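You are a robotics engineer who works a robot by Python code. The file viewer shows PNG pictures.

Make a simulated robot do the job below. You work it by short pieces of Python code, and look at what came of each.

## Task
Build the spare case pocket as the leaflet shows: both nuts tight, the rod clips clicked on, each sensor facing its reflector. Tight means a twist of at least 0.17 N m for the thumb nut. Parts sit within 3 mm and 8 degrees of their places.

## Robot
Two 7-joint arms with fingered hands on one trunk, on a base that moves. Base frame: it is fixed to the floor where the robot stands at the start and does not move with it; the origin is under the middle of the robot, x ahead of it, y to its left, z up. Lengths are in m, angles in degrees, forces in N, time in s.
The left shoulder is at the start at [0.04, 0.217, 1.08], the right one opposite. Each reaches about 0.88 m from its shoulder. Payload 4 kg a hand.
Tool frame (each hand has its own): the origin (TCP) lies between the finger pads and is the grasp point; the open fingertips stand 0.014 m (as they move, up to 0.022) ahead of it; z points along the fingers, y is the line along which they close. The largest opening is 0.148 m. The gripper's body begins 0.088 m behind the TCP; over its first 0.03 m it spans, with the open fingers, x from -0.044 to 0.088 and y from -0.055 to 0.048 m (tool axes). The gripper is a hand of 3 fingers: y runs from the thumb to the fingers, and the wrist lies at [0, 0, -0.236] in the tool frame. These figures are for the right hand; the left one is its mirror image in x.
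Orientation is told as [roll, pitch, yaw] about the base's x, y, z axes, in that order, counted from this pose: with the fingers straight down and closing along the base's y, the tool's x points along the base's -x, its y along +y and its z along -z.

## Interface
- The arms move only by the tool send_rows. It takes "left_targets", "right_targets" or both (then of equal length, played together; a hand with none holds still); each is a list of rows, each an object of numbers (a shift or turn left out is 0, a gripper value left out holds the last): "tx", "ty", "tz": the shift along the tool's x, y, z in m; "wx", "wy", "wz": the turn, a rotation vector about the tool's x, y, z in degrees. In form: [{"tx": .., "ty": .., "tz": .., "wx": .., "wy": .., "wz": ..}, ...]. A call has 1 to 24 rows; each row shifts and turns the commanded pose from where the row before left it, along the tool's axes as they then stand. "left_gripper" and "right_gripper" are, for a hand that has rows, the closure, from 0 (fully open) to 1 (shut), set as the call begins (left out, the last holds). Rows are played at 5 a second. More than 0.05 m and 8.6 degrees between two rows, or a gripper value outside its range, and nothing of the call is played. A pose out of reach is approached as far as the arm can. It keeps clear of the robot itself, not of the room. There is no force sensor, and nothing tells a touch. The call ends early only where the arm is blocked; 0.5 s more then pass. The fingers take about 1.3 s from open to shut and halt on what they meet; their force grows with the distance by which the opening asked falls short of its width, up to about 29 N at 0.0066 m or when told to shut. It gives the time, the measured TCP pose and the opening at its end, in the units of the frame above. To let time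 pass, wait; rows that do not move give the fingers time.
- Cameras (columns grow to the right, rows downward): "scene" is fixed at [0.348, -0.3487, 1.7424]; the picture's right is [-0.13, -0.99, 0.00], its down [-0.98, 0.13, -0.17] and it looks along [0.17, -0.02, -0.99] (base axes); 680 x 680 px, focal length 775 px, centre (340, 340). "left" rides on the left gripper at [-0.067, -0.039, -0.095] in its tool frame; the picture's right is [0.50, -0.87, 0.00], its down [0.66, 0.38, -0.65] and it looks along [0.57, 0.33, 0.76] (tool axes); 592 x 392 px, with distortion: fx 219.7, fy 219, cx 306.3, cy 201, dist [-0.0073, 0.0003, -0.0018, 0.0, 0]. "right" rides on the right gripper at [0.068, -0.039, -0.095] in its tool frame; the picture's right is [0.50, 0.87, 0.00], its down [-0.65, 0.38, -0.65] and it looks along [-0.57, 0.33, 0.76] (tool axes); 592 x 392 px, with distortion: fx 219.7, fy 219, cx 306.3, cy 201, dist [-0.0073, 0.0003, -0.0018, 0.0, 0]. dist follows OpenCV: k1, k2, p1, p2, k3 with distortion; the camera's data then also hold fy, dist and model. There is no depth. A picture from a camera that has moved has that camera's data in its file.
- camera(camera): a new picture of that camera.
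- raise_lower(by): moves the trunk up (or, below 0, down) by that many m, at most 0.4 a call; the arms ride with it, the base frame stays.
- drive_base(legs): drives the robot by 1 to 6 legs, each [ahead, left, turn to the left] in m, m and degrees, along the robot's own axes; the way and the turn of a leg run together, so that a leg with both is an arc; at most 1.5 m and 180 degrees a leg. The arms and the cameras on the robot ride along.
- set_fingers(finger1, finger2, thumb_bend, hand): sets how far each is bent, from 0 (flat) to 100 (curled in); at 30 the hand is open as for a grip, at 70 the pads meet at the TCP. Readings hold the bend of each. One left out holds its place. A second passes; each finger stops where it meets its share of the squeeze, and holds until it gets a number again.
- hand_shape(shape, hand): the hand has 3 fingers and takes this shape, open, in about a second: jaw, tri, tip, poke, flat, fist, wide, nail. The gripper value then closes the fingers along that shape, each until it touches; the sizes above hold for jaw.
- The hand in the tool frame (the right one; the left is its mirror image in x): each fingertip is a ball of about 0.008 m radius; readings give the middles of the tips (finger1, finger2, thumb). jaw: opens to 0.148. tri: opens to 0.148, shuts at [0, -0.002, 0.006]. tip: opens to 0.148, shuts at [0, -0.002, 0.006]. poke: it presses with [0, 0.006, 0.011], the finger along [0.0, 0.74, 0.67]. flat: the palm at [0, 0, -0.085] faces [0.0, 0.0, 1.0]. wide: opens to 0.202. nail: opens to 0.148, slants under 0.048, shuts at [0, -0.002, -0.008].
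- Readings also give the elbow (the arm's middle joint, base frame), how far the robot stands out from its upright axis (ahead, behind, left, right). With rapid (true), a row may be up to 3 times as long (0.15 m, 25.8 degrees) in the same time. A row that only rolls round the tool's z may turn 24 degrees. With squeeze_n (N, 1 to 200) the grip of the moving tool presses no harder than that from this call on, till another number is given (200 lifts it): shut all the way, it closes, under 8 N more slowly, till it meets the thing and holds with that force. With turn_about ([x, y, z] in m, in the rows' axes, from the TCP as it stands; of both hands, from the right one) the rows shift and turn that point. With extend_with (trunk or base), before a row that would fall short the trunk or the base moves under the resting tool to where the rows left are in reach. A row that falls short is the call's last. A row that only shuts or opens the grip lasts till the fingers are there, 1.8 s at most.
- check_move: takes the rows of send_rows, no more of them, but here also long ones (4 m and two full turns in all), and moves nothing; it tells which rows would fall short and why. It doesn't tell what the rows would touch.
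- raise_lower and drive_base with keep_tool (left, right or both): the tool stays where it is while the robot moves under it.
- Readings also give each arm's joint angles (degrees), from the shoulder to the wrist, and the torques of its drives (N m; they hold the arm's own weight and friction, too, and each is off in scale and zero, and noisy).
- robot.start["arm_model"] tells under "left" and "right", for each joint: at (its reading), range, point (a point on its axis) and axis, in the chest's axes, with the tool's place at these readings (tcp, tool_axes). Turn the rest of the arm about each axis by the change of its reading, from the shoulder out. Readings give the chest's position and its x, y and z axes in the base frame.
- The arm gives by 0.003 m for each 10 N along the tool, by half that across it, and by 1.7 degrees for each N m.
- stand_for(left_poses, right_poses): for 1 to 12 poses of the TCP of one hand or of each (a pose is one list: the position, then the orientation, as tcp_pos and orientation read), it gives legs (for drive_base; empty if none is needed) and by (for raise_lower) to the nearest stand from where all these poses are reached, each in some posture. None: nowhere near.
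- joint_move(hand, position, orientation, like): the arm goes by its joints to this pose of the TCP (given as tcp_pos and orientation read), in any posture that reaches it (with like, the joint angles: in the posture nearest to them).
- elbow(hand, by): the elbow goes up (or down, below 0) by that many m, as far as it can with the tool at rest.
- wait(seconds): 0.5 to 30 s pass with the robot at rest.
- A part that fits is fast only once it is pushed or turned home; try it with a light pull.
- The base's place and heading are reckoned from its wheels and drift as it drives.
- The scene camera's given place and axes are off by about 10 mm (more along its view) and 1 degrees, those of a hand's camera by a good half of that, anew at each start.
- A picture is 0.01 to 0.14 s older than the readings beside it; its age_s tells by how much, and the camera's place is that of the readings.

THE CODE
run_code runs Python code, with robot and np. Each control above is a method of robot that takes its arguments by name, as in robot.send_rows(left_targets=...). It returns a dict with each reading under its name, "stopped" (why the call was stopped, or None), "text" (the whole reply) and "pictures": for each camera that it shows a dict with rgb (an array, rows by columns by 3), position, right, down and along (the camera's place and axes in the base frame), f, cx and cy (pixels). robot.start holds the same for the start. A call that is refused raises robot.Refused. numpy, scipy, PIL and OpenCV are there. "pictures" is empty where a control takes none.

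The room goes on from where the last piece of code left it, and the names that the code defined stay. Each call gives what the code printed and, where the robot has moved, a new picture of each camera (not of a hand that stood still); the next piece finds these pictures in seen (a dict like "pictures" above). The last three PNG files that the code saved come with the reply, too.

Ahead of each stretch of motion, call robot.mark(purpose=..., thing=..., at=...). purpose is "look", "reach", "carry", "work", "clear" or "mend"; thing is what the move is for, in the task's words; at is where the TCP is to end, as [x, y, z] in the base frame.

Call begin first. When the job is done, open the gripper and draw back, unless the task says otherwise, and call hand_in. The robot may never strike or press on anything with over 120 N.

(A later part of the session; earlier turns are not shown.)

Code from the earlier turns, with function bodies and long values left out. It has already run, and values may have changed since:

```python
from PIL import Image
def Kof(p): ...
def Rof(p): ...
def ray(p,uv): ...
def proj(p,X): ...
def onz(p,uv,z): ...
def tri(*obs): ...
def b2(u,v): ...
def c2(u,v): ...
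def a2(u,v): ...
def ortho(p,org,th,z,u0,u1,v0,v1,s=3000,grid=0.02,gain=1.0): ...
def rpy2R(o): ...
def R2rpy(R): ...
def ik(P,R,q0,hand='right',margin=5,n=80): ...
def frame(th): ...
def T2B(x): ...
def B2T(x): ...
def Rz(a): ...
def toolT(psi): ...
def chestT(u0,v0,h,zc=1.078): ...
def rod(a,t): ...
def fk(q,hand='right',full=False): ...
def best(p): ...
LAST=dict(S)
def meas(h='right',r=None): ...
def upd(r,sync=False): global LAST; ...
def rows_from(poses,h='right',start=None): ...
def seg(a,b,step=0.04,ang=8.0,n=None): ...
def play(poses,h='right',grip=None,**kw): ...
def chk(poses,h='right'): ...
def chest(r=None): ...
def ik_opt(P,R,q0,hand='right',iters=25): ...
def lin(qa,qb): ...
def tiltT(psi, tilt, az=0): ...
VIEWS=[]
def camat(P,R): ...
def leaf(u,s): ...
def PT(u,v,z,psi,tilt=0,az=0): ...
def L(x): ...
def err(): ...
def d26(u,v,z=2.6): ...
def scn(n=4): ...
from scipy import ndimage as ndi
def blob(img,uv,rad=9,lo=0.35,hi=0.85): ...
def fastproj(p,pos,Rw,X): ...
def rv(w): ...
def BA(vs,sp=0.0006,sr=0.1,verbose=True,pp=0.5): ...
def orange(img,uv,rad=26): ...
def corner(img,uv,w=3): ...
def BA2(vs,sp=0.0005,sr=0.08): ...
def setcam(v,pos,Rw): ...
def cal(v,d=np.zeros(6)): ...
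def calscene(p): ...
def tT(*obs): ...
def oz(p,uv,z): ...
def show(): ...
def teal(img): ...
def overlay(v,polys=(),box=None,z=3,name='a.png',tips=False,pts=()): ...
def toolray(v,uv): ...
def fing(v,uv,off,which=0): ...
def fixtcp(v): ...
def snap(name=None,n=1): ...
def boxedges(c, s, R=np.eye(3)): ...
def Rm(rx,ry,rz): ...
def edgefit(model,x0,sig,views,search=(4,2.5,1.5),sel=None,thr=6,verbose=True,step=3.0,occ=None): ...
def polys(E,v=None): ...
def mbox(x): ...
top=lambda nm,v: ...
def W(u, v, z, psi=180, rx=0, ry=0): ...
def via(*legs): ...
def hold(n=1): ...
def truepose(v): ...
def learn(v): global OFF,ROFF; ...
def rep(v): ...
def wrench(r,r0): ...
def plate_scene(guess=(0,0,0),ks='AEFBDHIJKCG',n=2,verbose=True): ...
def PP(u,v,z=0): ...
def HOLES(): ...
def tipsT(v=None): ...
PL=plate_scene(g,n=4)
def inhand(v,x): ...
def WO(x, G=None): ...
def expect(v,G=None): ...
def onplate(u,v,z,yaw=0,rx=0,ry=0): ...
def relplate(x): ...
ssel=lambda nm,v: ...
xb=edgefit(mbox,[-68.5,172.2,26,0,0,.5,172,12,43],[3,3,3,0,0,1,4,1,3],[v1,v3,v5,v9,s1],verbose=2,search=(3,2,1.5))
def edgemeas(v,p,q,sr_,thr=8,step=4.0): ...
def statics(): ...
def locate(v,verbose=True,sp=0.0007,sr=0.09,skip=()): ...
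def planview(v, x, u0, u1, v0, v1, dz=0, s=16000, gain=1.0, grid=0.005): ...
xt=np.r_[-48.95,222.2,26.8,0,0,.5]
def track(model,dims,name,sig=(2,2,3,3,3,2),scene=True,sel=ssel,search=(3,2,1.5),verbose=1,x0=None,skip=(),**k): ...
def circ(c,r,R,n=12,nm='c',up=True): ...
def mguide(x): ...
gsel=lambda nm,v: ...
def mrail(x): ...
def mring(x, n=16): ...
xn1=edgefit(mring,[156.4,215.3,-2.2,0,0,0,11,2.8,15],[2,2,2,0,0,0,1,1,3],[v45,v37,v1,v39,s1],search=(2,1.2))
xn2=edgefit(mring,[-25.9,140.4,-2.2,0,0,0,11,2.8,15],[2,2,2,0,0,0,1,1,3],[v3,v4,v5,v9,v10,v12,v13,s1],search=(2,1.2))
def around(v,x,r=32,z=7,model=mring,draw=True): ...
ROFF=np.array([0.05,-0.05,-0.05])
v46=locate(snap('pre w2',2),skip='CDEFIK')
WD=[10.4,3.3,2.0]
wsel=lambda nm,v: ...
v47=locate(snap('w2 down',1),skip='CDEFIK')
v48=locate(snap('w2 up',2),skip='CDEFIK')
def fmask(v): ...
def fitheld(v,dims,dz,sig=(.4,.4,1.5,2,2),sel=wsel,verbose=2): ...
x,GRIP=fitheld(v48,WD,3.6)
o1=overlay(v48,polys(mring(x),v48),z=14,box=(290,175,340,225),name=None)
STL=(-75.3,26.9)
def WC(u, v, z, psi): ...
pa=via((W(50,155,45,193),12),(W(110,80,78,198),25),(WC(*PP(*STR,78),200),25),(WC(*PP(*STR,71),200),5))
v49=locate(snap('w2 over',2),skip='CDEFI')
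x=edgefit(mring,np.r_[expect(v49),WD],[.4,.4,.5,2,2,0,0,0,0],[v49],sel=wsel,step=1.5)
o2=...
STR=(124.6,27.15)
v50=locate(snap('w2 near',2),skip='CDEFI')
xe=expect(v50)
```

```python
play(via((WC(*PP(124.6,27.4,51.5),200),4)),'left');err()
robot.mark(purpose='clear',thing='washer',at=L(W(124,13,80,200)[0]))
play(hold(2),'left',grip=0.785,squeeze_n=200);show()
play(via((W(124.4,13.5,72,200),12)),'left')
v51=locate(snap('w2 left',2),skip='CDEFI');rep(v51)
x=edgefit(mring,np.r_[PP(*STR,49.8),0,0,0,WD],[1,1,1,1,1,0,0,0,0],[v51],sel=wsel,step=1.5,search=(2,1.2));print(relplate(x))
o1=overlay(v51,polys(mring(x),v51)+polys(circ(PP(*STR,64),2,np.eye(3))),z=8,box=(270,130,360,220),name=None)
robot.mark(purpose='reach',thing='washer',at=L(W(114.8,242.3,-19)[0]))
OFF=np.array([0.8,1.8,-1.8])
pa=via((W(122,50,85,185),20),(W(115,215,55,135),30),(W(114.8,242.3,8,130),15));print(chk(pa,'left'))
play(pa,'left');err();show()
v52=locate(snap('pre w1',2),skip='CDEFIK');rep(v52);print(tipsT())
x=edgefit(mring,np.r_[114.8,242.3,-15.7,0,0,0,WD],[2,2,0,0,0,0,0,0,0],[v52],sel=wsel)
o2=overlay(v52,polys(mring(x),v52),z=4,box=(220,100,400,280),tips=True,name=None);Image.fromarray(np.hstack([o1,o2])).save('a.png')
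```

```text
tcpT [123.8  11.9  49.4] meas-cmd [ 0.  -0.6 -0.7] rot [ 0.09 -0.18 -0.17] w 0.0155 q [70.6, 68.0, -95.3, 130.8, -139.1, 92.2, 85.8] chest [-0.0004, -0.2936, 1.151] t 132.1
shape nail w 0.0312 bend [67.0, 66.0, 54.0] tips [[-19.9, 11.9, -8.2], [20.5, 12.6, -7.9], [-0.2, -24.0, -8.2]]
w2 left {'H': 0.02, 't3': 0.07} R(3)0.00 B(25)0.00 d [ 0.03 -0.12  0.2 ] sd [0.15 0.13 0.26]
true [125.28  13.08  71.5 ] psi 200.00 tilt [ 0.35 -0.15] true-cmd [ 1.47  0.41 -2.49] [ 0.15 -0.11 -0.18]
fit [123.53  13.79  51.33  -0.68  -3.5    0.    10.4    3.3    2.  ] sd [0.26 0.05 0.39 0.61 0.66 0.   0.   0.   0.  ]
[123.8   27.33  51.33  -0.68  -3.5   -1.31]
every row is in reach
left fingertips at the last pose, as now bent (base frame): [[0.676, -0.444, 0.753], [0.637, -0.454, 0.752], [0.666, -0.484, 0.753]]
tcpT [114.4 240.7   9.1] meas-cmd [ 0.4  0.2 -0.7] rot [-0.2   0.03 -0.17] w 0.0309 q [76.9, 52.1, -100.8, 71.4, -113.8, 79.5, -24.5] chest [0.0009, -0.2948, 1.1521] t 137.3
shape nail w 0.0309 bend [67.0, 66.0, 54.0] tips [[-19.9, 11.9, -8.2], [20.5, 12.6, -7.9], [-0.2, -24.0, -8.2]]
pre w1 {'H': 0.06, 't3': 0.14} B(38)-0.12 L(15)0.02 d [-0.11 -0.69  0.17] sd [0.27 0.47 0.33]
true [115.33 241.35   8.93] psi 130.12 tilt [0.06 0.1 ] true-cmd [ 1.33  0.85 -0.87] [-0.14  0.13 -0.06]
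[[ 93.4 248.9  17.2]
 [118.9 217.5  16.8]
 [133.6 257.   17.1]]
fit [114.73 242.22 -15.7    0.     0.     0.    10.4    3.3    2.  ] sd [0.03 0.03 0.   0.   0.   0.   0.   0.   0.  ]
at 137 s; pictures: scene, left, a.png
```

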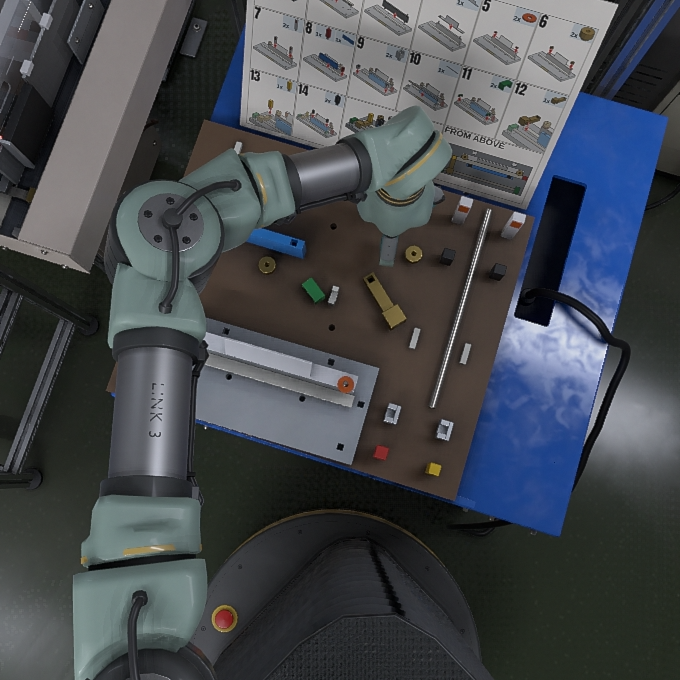

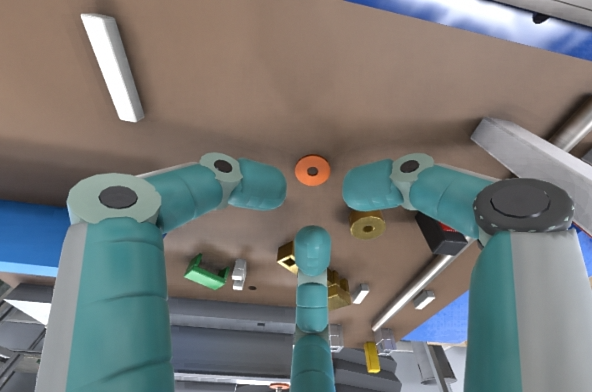

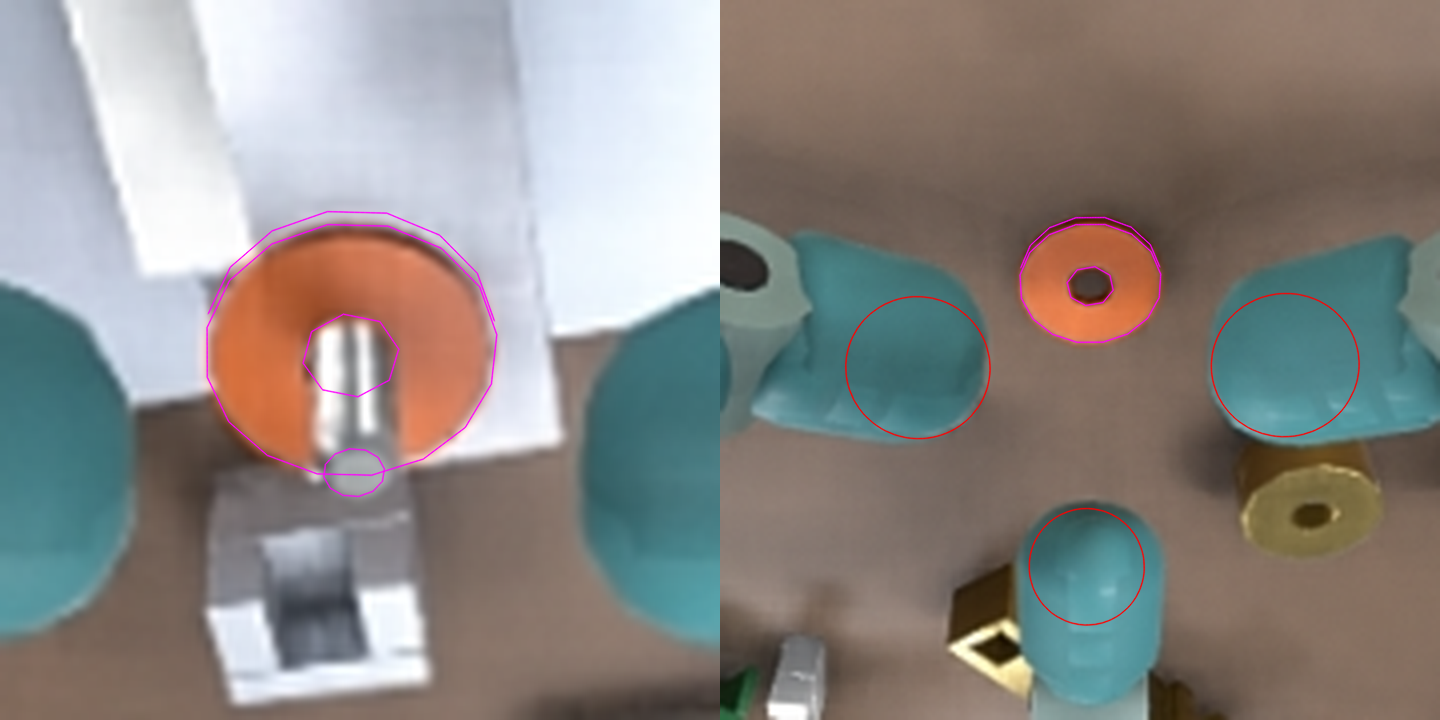

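```python
learn(v52)
play(via((W(114.7,242.3,-8,130),9),(W(114.7,242.3,-21,130),4)),'left');err()
play(hold(1),'left',grip=1.0,squeeze_n=5);show()
robot.mark(purpose='carry',thing='washer',at=L(W(*PP(*STL,50),145)[0]))
play(via((W(114.7,242.3,11,130),8)),'left');show()
v53=locate(snap('w1 up',2),skip='CDEFIK');rep(v53)
x,G=fitheld(v53,WD,3.5);o1=overlay(v53,polys(mring(x),v53),z=14,box=(290,175,340,225),name=None)
ok=0.013<LAST['left_width']<0.019 and np.abs(G[0][:2]).max()<1.5
if ok:
    GRIP=G;OFF=np.array([0.6,2.0,-2.3])
    pa=via((W(90,215,55,133),15),(W(-60,105,85,143),30),(WC(*PP(STL[0],STL[1]+25,84),146),28),(WC(*PP(*STL,80),146),14),(WC(*PP(*STL,72),146),5));print(chk(pa,'left'))
    play(pa,'left');err();show()
    v54=locate(snap('w1 over',2),skip='CDEFI');rep(v54);xe=expect(v54);print(relplate(xe))
    o2=overlay(v54,polys(mring(np.r_[xe,WD]),v54)+polys(circ(PP(*STL,64),2,np.eye(3)))+polys(circ(PP(*STL,47.8),2.5,np.eye(3))),z=10,box=(280,150,350,220),name=None)
    Image.fromarray(np.hstack([o1,o2])).save('a.png')
else:Image.fromarray(o1).save('a.png')
```

```text
tcpT [115.1 242.9 -18.8] meas-cmd [1.7 1.4 1.3] rot [ 0.    0.11 -0.04] w 0.0314 q [73.3, 50.3, -100.1, 67.5, -113.0, 76.2, -25.0] chest [-0.0007, -0.2957, 1.1517] t 139.1
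shape nail w 0.0171 bend [71.0, 71.0, 59.0] tips [[-12.8, 8.1, -8.1], [13.1, 7.7, -9.7], [0.1, -15.7, -9.1]]
shape nail w 0.0158 bend [72.0, 72.0, 59.0] tips [[-12.7, 7.5, -8.0], [13.1, 6.4, -7.0], [0.1, -15.7, -9.1]]
w1 up {'H': 0.04, 't3': 0.11} B(42)-0.01 L(19)-0.01 d [ 0.4  -0.57 -0.56] sd [0.27 0.46 0.32]
true [114.2  242.58  10.64] psi 130.16 tilt [0.13 0.12] true-cmd [ 0.83  1.13 -1.23] [-0.01  0.25  0.11]
fit [114.62 242.85  13.47  -0.15  -0.53 -49.84  10.4    3.3    2.  ] sd [0.1  0.36 0.42 1.14 0.9  0.   0.   0.   0.  ]
in hand [ 0.05 -0.49 -2.83]
every row is in reach
left fingertips at the last pose, as now bent (base frame): [[0.537, -0.175, 0.814], [0.515, -0.189, 0.814], [0.538, -0.202, 0.814]]
tcpT [-75.5   6.1  70.6] meas-cmd [ 1.  -0.3 -0.9] rot [-0.08 -0.15 -0.24] w 0.0157 q [82.6, 101.7, -107.6, 126.9, -127.7, 81.9, -2.4] chest [0.0002, -0.2946, 1.1492] t 145.4
shape nail w 0.0157 bend [72.0, 72.0, 59.0] tips [[-12.7, 7.5, -8.0], [12.4, 7.6, -8.7], [0.1, -15.7, -9.1]]
w1 over {'G': 0.1, 'K': 0.06, 't3': 0.09} R(7)-0.12 B(75)0.12 L(28)0.00 d [-0.47 -0.01 -0.23] sd [0.1  0.09 0.12]
true [-75.44   7.    69.29] psi 145.85 tilt [ 0.02 -0.21] true-cmd [ 0.99  0.57 -2.18] [-0.12 -0.08 -0.21]
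[-74.95  25.46  72.12  -0.01  -0.87 -35.46]
at 145 s; pictures: scene, left, a.png
```

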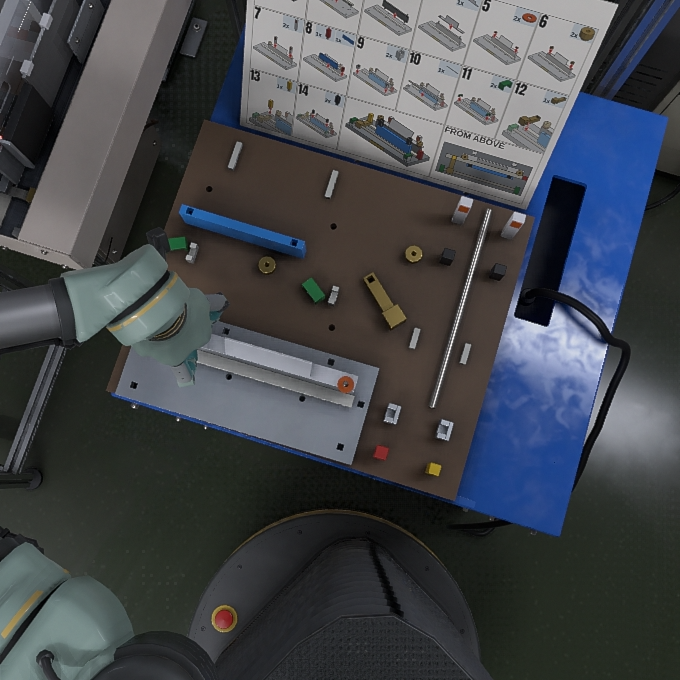

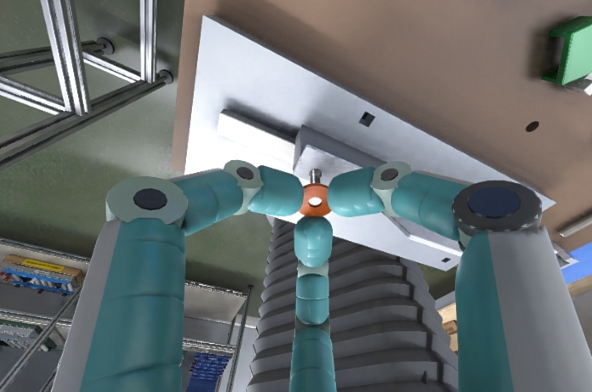

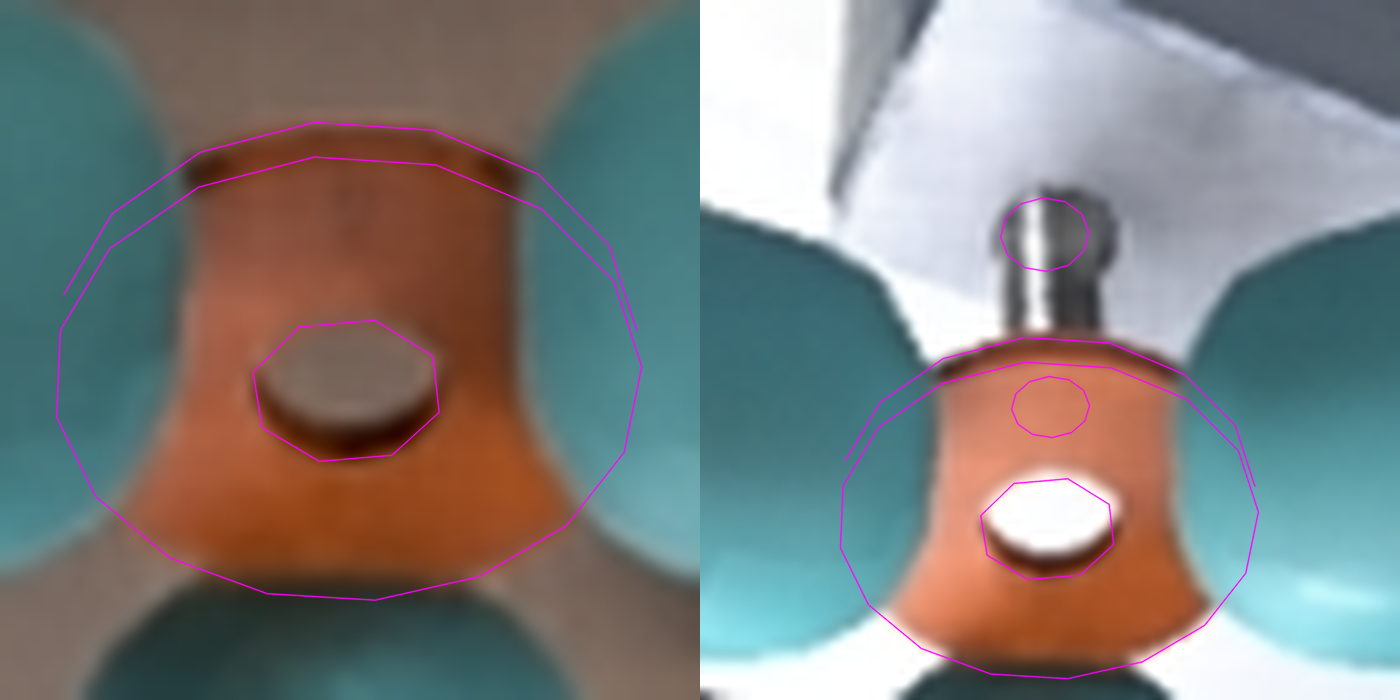

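```python
learn(v54);STL=(-75.05,27.05)
play(via((WC(*PP(*STL,68.5),146),2),(WC(*PP(*STL,65),146),2)),'left')
v55=locate(snap('w1 near',2),skip='CDEFI');rep(v55);xe=expect(v55);print(relplate(xe))
overlay(v55,polys(mring(np.r_[xe,WD]),v55)+polys(circ(PP(*STL,64),2,np.eye(3))),z=12,box=(280,160,350,225))
```

```text
w1 near {'G': 0.08, 'K': 0.05, 't3': 0.15} R(6)-0.07 B(62)0.01 L(27)-0.01 d [-0.58  0.44  0.55] sd [0.09 0.08 0.12]
true [-76.03   8.94  62.95] psi 146.37 tilt [ 0.39 -0.02] true-cmd [ 0.54  0.91 -1.39] [ 0.27 -0.1   0.16]
[-75.49  27.39  65.79   0.19  -0.5  -34.94]
at 147 s; pictures: scene, left, a.png
```

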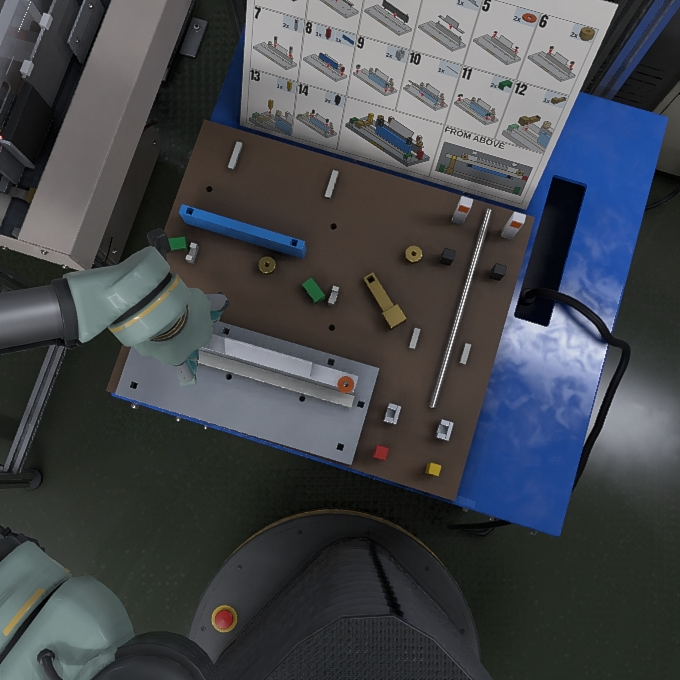

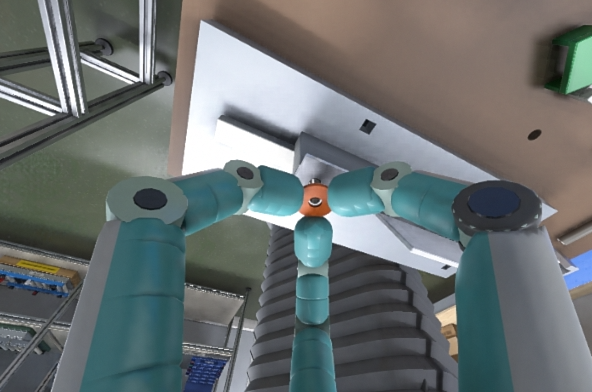

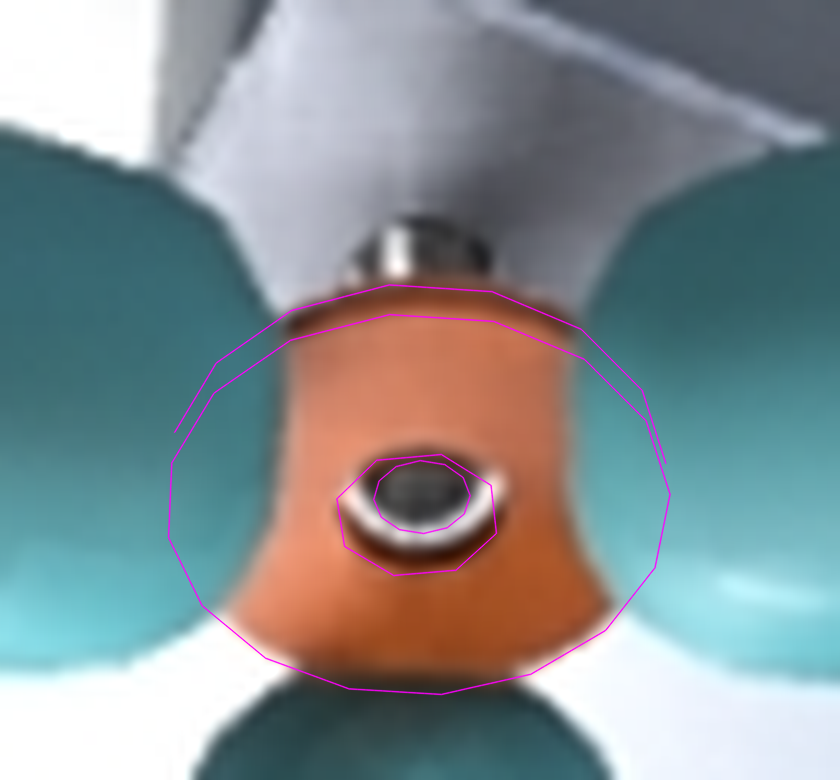

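```python
robot.mark(purpose="carry",thing="second washer",at=L(PP(*STL,51.5)))
play(via((WC(*PP(*STL,51.5),146),4)),'left')
robot.mark(purpose="clear",thing="second washer",at=L(PP(*STL,78)))
play(hold(2),'left',grip=0.785,squeeze_n=200)
show()
import inspect
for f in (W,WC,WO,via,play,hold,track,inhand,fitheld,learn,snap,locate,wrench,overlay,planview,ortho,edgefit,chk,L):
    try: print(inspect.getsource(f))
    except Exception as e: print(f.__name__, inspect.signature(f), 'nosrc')
```

```text
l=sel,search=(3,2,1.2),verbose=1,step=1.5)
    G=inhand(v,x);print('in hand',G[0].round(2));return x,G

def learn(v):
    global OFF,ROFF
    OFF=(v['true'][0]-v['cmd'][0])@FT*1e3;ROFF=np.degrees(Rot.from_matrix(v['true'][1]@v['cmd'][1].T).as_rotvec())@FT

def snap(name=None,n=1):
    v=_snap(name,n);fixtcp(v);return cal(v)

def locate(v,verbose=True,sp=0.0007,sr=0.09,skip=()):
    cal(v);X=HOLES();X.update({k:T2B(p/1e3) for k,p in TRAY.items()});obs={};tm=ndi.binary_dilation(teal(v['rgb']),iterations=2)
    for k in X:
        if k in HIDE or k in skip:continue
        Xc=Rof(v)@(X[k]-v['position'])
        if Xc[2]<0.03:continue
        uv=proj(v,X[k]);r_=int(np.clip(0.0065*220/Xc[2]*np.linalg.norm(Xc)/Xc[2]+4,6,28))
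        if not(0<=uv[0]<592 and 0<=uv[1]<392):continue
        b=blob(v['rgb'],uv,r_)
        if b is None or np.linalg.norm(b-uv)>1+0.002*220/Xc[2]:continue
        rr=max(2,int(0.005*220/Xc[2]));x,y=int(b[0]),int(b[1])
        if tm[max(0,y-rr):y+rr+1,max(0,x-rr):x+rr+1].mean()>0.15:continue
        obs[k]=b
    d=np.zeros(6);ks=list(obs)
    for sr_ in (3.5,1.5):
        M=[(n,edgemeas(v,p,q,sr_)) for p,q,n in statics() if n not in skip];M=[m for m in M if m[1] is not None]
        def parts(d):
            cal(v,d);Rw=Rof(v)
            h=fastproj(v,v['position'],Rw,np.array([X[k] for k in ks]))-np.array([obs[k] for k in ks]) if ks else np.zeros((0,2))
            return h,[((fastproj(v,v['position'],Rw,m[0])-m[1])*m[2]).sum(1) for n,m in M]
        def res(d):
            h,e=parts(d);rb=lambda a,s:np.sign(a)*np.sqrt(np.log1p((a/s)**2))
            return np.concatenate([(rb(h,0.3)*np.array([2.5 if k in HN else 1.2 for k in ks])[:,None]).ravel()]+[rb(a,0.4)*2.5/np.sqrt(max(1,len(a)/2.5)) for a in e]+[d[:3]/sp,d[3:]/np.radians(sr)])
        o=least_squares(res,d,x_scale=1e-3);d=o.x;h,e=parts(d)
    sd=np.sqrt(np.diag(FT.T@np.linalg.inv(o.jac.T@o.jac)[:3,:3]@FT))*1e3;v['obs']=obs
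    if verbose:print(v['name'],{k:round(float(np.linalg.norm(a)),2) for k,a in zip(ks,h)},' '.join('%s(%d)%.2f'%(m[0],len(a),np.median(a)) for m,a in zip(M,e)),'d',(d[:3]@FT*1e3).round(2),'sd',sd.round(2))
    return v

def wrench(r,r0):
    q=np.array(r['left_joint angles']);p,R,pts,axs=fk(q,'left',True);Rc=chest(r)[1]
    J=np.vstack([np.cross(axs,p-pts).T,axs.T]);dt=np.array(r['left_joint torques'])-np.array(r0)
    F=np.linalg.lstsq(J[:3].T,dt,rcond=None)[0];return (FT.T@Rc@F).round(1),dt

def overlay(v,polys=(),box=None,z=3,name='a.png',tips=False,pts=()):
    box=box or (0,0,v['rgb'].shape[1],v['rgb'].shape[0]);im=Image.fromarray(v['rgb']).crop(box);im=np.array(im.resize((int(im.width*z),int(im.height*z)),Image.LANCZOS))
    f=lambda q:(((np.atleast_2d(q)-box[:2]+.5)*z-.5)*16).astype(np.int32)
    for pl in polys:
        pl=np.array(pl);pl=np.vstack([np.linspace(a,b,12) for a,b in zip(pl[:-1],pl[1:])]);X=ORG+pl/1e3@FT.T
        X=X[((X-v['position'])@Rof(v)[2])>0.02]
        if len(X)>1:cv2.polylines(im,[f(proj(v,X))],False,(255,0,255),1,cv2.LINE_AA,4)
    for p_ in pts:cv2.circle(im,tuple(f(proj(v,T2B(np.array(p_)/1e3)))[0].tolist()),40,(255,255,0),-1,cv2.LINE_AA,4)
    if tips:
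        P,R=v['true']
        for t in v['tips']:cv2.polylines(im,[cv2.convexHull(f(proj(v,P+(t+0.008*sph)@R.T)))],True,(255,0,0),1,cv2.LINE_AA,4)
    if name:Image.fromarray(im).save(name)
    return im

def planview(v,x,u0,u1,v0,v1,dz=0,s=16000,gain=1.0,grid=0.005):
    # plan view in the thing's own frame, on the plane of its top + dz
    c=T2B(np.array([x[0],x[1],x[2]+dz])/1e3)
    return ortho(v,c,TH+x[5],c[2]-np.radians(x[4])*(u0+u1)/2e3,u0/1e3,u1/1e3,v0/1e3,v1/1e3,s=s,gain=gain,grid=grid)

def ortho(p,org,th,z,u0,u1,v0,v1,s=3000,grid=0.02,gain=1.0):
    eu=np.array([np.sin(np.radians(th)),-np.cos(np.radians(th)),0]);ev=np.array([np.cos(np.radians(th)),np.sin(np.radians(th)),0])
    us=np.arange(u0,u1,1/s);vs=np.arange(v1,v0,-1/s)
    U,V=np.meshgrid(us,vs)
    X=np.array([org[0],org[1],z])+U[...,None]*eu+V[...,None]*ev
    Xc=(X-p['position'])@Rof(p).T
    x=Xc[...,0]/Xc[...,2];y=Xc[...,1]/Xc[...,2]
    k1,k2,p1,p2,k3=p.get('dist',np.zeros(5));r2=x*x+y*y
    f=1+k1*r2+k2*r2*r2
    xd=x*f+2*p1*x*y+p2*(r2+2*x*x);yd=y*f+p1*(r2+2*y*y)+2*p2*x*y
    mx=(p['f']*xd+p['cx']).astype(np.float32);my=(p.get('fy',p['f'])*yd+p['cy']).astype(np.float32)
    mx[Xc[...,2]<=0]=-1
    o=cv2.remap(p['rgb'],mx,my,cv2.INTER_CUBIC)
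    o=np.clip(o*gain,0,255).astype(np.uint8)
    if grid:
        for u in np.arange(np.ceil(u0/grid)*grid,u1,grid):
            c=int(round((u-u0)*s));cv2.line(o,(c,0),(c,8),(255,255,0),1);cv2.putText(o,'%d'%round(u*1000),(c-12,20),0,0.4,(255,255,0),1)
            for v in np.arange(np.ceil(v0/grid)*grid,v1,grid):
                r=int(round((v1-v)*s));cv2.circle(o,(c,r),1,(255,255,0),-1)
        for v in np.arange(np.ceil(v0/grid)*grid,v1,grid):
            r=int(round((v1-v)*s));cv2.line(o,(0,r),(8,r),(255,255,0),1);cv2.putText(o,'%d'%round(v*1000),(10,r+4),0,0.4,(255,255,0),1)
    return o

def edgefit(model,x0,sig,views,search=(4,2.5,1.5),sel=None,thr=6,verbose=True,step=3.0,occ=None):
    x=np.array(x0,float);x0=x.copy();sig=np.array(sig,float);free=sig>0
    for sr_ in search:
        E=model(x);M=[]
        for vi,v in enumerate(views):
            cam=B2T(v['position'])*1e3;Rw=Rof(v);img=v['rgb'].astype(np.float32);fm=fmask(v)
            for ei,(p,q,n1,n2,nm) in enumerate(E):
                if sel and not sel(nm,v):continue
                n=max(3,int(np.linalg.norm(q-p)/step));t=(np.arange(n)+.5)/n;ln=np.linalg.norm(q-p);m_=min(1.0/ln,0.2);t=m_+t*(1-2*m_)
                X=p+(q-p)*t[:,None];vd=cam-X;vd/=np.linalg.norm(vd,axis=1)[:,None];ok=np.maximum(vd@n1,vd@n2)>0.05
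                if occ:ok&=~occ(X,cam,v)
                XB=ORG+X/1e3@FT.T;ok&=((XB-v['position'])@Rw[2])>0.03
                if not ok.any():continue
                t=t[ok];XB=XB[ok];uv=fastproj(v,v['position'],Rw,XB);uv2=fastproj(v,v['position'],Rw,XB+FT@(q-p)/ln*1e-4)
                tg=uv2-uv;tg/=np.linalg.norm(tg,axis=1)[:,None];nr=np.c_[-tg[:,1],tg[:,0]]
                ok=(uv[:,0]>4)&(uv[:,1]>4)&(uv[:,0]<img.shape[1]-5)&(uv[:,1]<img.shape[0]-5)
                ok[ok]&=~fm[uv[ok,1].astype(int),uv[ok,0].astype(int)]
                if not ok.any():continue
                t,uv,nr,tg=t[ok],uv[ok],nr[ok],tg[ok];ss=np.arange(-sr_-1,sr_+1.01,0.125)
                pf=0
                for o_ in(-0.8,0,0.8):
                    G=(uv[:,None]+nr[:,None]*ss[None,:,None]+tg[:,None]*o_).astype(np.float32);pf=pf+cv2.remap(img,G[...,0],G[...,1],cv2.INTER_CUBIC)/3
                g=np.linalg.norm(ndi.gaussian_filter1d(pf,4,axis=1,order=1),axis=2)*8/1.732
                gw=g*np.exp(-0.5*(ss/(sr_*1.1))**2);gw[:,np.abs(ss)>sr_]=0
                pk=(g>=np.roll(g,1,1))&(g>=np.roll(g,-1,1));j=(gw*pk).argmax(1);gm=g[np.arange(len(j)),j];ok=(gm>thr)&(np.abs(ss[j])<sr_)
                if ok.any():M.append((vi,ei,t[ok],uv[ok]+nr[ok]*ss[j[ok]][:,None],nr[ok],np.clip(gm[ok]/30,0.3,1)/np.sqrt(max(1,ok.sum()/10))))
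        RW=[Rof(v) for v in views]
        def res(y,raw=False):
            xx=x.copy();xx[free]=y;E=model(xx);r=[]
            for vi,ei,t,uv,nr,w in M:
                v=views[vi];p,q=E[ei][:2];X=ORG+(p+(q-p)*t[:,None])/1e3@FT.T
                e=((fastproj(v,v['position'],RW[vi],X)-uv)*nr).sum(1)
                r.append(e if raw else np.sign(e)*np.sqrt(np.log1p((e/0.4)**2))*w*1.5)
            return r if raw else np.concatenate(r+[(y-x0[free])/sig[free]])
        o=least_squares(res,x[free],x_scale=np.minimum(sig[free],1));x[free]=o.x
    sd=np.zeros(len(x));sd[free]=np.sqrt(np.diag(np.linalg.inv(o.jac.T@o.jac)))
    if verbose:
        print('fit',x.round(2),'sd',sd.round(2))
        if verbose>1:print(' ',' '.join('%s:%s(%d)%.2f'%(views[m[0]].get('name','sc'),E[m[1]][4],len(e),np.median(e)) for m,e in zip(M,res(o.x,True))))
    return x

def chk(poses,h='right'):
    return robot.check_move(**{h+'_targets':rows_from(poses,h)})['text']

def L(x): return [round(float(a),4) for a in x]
at 149 s; pictures: scene, left
```

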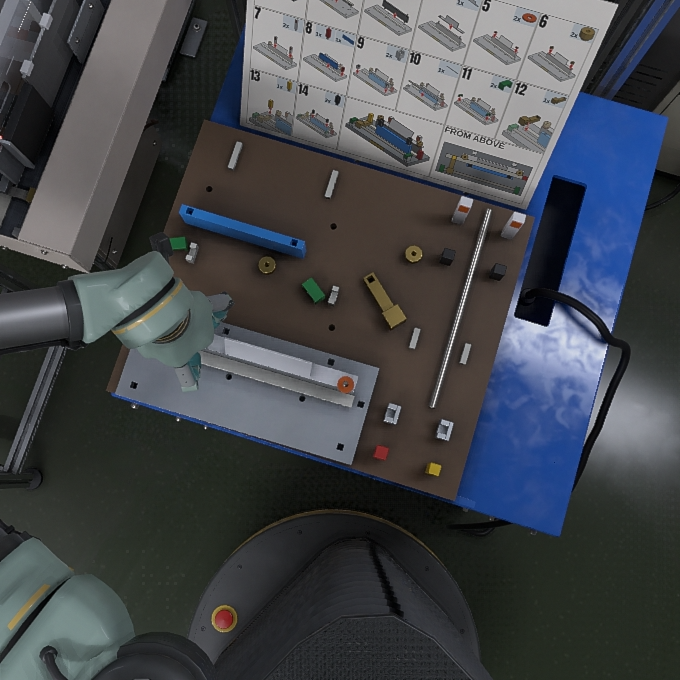

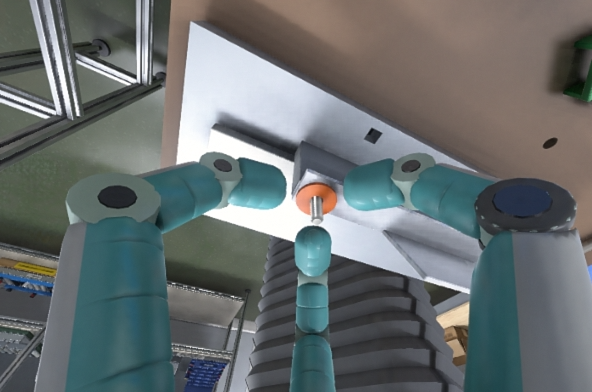

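```python
show()
print(xn1,xn2,xb,OFF,ROFF,STL,STR,PL)
print(robot.start.keys())
```

```text
shape nail w 0.0317 bend [66.0, 67.0, 54.0] tips [[-20.1, 10.6, -8.1], [20.8, 11.1, -8.9], [-0.3, -24.3, -8.2]]
[156.745  214.7208  -2.0177   0.       0.       0.      11.2024   3.1338  13.4299] [-25.8136 140.325   -2.1982   0.       0.       0.      11.0599   3.3801  10.4846] [-68.7432 172.1588  27.0491   0.       0.       0.4884 169.8706  11.9547  44.6708] [ 0.9926  0.5656 -2.179 ] [-0.1223 -0.0822 -0.2101] (-75.05, 27.05) (124.6, 27.15) [  0.3824 -16.3554   1.3081]
dict_keys(['stopped', 'text', 'time', 'left_tcp_pos', 'left_orientation', 'left_width', 'left_shape', 'left_bend', 'left_fingertips', 'left_joint angles', 'left_joint torques', 'left_elbow', 'right_tcp_pos', 'right_orientation', 'right_width', 'right_shape', 'right_bend', 'right_fingertips', 'right_joint angles', 'right_joint torques', 'right_elbow', 'trunk travel left (down, up)', 'robot x, y, heading', 'stands out', 'chest position', 'chest axes', 'pictures', 'arm_model'])
at 149 s; pictures: none, as the robot has not moved
```

```python
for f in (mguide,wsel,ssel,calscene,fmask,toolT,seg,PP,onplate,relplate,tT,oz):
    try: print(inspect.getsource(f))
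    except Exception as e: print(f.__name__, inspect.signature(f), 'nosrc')
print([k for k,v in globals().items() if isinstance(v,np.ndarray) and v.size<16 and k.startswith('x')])
print([(v['name'],(B2T(v['position'])*1e3).round(0).tolist()) for v in VIEWS])
print(LAST['left_joint torques'])
```

```text
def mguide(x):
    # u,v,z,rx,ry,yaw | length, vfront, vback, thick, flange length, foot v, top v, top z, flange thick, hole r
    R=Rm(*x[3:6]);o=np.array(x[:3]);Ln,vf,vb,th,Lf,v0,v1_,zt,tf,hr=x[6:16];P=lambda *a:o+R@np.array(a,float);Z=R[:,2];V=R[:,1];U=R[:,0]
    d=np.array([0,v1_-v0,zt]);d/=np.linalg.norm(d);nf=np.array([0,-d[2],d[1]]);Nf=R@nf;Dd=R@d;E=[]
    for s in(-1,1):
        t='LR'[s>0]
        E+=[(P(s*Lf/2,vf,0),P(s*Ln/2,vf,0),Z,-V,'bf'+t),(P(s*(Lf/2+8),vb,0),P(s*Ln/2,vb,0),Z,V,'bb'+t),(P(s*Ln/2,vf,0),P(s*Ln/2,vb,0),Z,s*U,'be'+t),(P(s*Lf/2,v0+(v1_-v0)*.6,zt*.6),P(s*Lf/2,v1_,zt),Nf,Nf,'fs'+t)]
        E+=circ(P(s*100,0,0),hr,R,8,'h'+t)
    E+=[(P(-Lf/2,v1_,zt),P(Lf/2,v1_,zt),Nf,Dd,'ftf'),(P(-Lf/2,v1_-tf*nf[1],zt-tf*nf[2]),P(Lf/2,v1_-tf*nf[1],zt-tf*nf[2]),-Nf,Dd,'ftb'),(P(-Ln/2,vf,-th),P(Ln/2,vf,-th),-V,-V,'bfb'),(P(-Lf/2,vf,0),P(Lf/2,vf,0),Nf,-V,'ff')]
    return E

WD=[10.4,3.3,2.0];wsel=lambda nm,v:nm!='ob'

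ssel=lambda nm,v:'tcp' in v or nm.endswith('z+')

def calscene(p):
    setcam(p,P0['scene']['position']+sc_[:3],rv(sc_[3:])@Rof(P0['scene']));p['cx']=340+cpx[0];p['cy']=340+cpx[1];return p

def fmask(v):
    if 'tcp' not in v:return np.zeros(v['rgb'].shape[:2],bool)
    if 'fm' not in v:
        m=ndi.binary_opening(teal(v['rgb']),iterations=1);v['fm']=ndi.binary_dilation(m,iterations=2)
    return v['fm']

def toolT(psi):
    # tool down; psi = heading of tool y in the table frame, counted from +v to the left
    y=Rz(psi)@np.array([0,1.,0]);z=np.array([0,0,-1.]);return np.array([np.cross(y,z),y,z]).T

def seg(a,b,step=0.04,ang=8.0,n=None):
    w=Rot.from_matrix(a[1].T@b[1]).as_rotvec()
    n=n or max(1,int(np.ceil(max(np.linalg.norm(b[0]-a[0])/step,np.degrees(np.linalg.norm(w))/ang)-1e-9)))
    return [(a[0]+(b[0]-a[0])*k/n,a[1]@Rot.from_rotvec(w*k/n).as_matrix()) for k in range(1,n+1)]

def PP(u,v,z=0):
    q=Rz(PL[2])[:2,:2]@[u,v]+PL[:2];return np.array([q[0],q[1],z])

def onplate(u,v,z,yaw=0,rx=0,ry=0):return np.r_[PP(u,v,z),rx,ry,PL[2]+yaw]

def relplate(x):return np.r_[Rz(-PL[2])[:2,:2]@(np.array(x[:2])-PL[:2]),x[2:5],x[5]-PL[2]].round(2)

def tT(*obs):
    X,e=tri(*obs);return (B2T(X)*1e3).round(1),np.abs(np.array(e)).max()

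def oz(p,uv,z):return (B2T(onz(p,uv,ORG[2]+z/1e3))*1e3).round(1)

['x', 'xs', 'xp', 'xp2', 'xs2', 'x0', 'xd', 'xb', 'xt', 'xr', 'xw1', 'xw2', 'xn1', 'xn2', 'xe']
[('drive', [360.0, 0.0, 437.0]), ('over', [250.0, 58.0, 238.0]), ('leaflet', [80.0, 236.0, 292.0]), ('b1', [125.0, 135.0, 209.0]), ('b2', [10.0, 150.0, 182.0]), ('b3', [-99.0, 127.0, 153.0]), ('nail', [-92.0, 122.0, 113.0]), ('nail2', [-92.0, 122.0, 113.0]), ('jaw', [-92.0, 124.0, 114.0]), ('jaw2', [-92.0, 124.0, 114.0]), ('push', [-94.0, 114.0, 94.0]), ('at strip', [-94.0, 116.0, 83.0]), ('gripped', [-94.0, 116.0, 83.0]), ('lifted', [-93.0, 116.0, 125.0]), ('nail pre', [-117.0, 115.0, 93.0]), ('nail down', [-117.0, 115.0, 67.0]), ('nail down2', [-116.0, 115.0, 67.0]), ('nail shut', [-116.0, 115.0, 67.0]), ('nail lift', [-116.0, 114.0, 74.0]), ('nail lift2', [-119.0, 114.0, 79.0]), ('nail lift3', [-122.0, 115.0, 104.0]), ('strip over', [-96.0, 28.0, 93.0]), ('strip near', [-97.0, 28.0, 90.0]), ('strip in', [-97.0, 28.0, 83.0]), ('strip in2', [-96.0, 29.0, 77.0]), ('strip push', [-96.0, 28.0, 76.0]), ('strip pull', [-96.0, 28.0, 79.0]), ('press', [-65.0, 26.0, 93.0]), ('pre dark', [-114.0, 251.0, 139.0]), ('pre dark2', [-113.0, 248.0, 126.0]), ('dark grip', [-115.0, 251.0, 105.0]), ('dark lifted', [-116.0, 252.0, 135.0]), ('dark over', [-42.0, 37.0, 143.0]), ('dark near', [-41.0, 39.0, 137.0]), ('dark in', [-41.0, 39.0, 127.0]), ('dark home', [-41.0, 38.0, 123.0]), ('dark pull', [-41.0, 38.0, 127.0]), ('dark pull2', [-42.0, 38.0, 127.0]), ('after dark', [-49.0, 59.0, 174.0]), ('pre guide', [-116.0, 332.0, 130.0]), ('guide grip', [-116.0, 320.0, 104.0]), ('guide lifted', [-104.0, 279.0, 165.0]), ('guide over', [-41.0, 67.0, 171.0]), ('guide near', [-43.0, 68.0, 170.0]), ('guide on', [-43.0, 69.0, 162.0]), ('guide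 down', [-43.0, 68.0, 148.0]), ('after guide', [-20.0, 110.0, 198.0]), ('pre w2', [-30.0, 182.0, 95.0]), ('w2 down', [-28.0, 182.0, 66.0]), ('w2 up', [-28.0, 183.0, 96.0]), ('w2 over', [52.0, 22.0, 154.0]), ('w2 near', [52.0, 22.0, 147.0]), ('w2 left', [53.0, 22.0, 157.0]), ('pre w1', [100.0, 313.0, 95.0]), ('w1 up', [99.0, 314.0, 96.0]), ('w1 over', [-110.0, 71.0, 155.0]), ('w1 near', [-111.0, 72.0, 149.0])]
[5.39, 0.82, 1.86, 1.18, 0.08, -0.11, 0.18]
at 149 s; pictures: none, as the robot has not moved
```

```python
print(xt.round(2));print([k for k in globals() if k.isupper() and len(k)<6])
for k in('GD','GDIM','TD','DG'):
    if k in globals():print(k,globals()[k])
vl=[v for v in VIEWS if v['name']=='leaflet'][0]
Image.fromarray(vl['rgb']).resize((592*3,392*3),Image.LANCZOS).save('a.png')
vg=[v for v in VIEWS if v['name']=='w2 left'][0]
Image.fromarray(vg['rgb']).resize((592*3,392*3),Image.LANCZOS).save('b.png')
vg=[v for v in VIEWS if v['name']=='pre guide'][0]
Image.fromarray(vg['rgb']).resize((592*3,392*3),Image.LANCZOS).save('c.png')
```

```text
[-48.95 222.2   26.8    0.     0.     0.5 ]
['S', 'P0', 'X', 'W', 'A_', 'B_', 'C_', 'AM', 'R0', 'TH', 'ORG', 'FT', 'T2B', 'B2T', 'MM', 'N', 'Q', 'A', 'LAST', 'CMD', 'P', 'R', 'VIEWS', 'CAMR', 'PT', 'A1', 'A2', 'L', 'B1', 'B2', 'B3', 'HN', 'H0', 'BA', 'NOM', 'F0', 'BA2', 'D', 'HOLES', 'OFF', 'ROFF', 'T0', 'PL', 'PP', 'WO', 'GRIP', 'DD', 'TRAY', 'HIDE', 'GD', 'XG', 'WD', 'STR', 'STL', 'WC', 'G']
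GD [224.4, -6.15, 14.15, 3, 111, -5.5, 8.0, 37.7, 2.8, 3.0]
at 149 s; pictures: a.png, b.png, c.png
```

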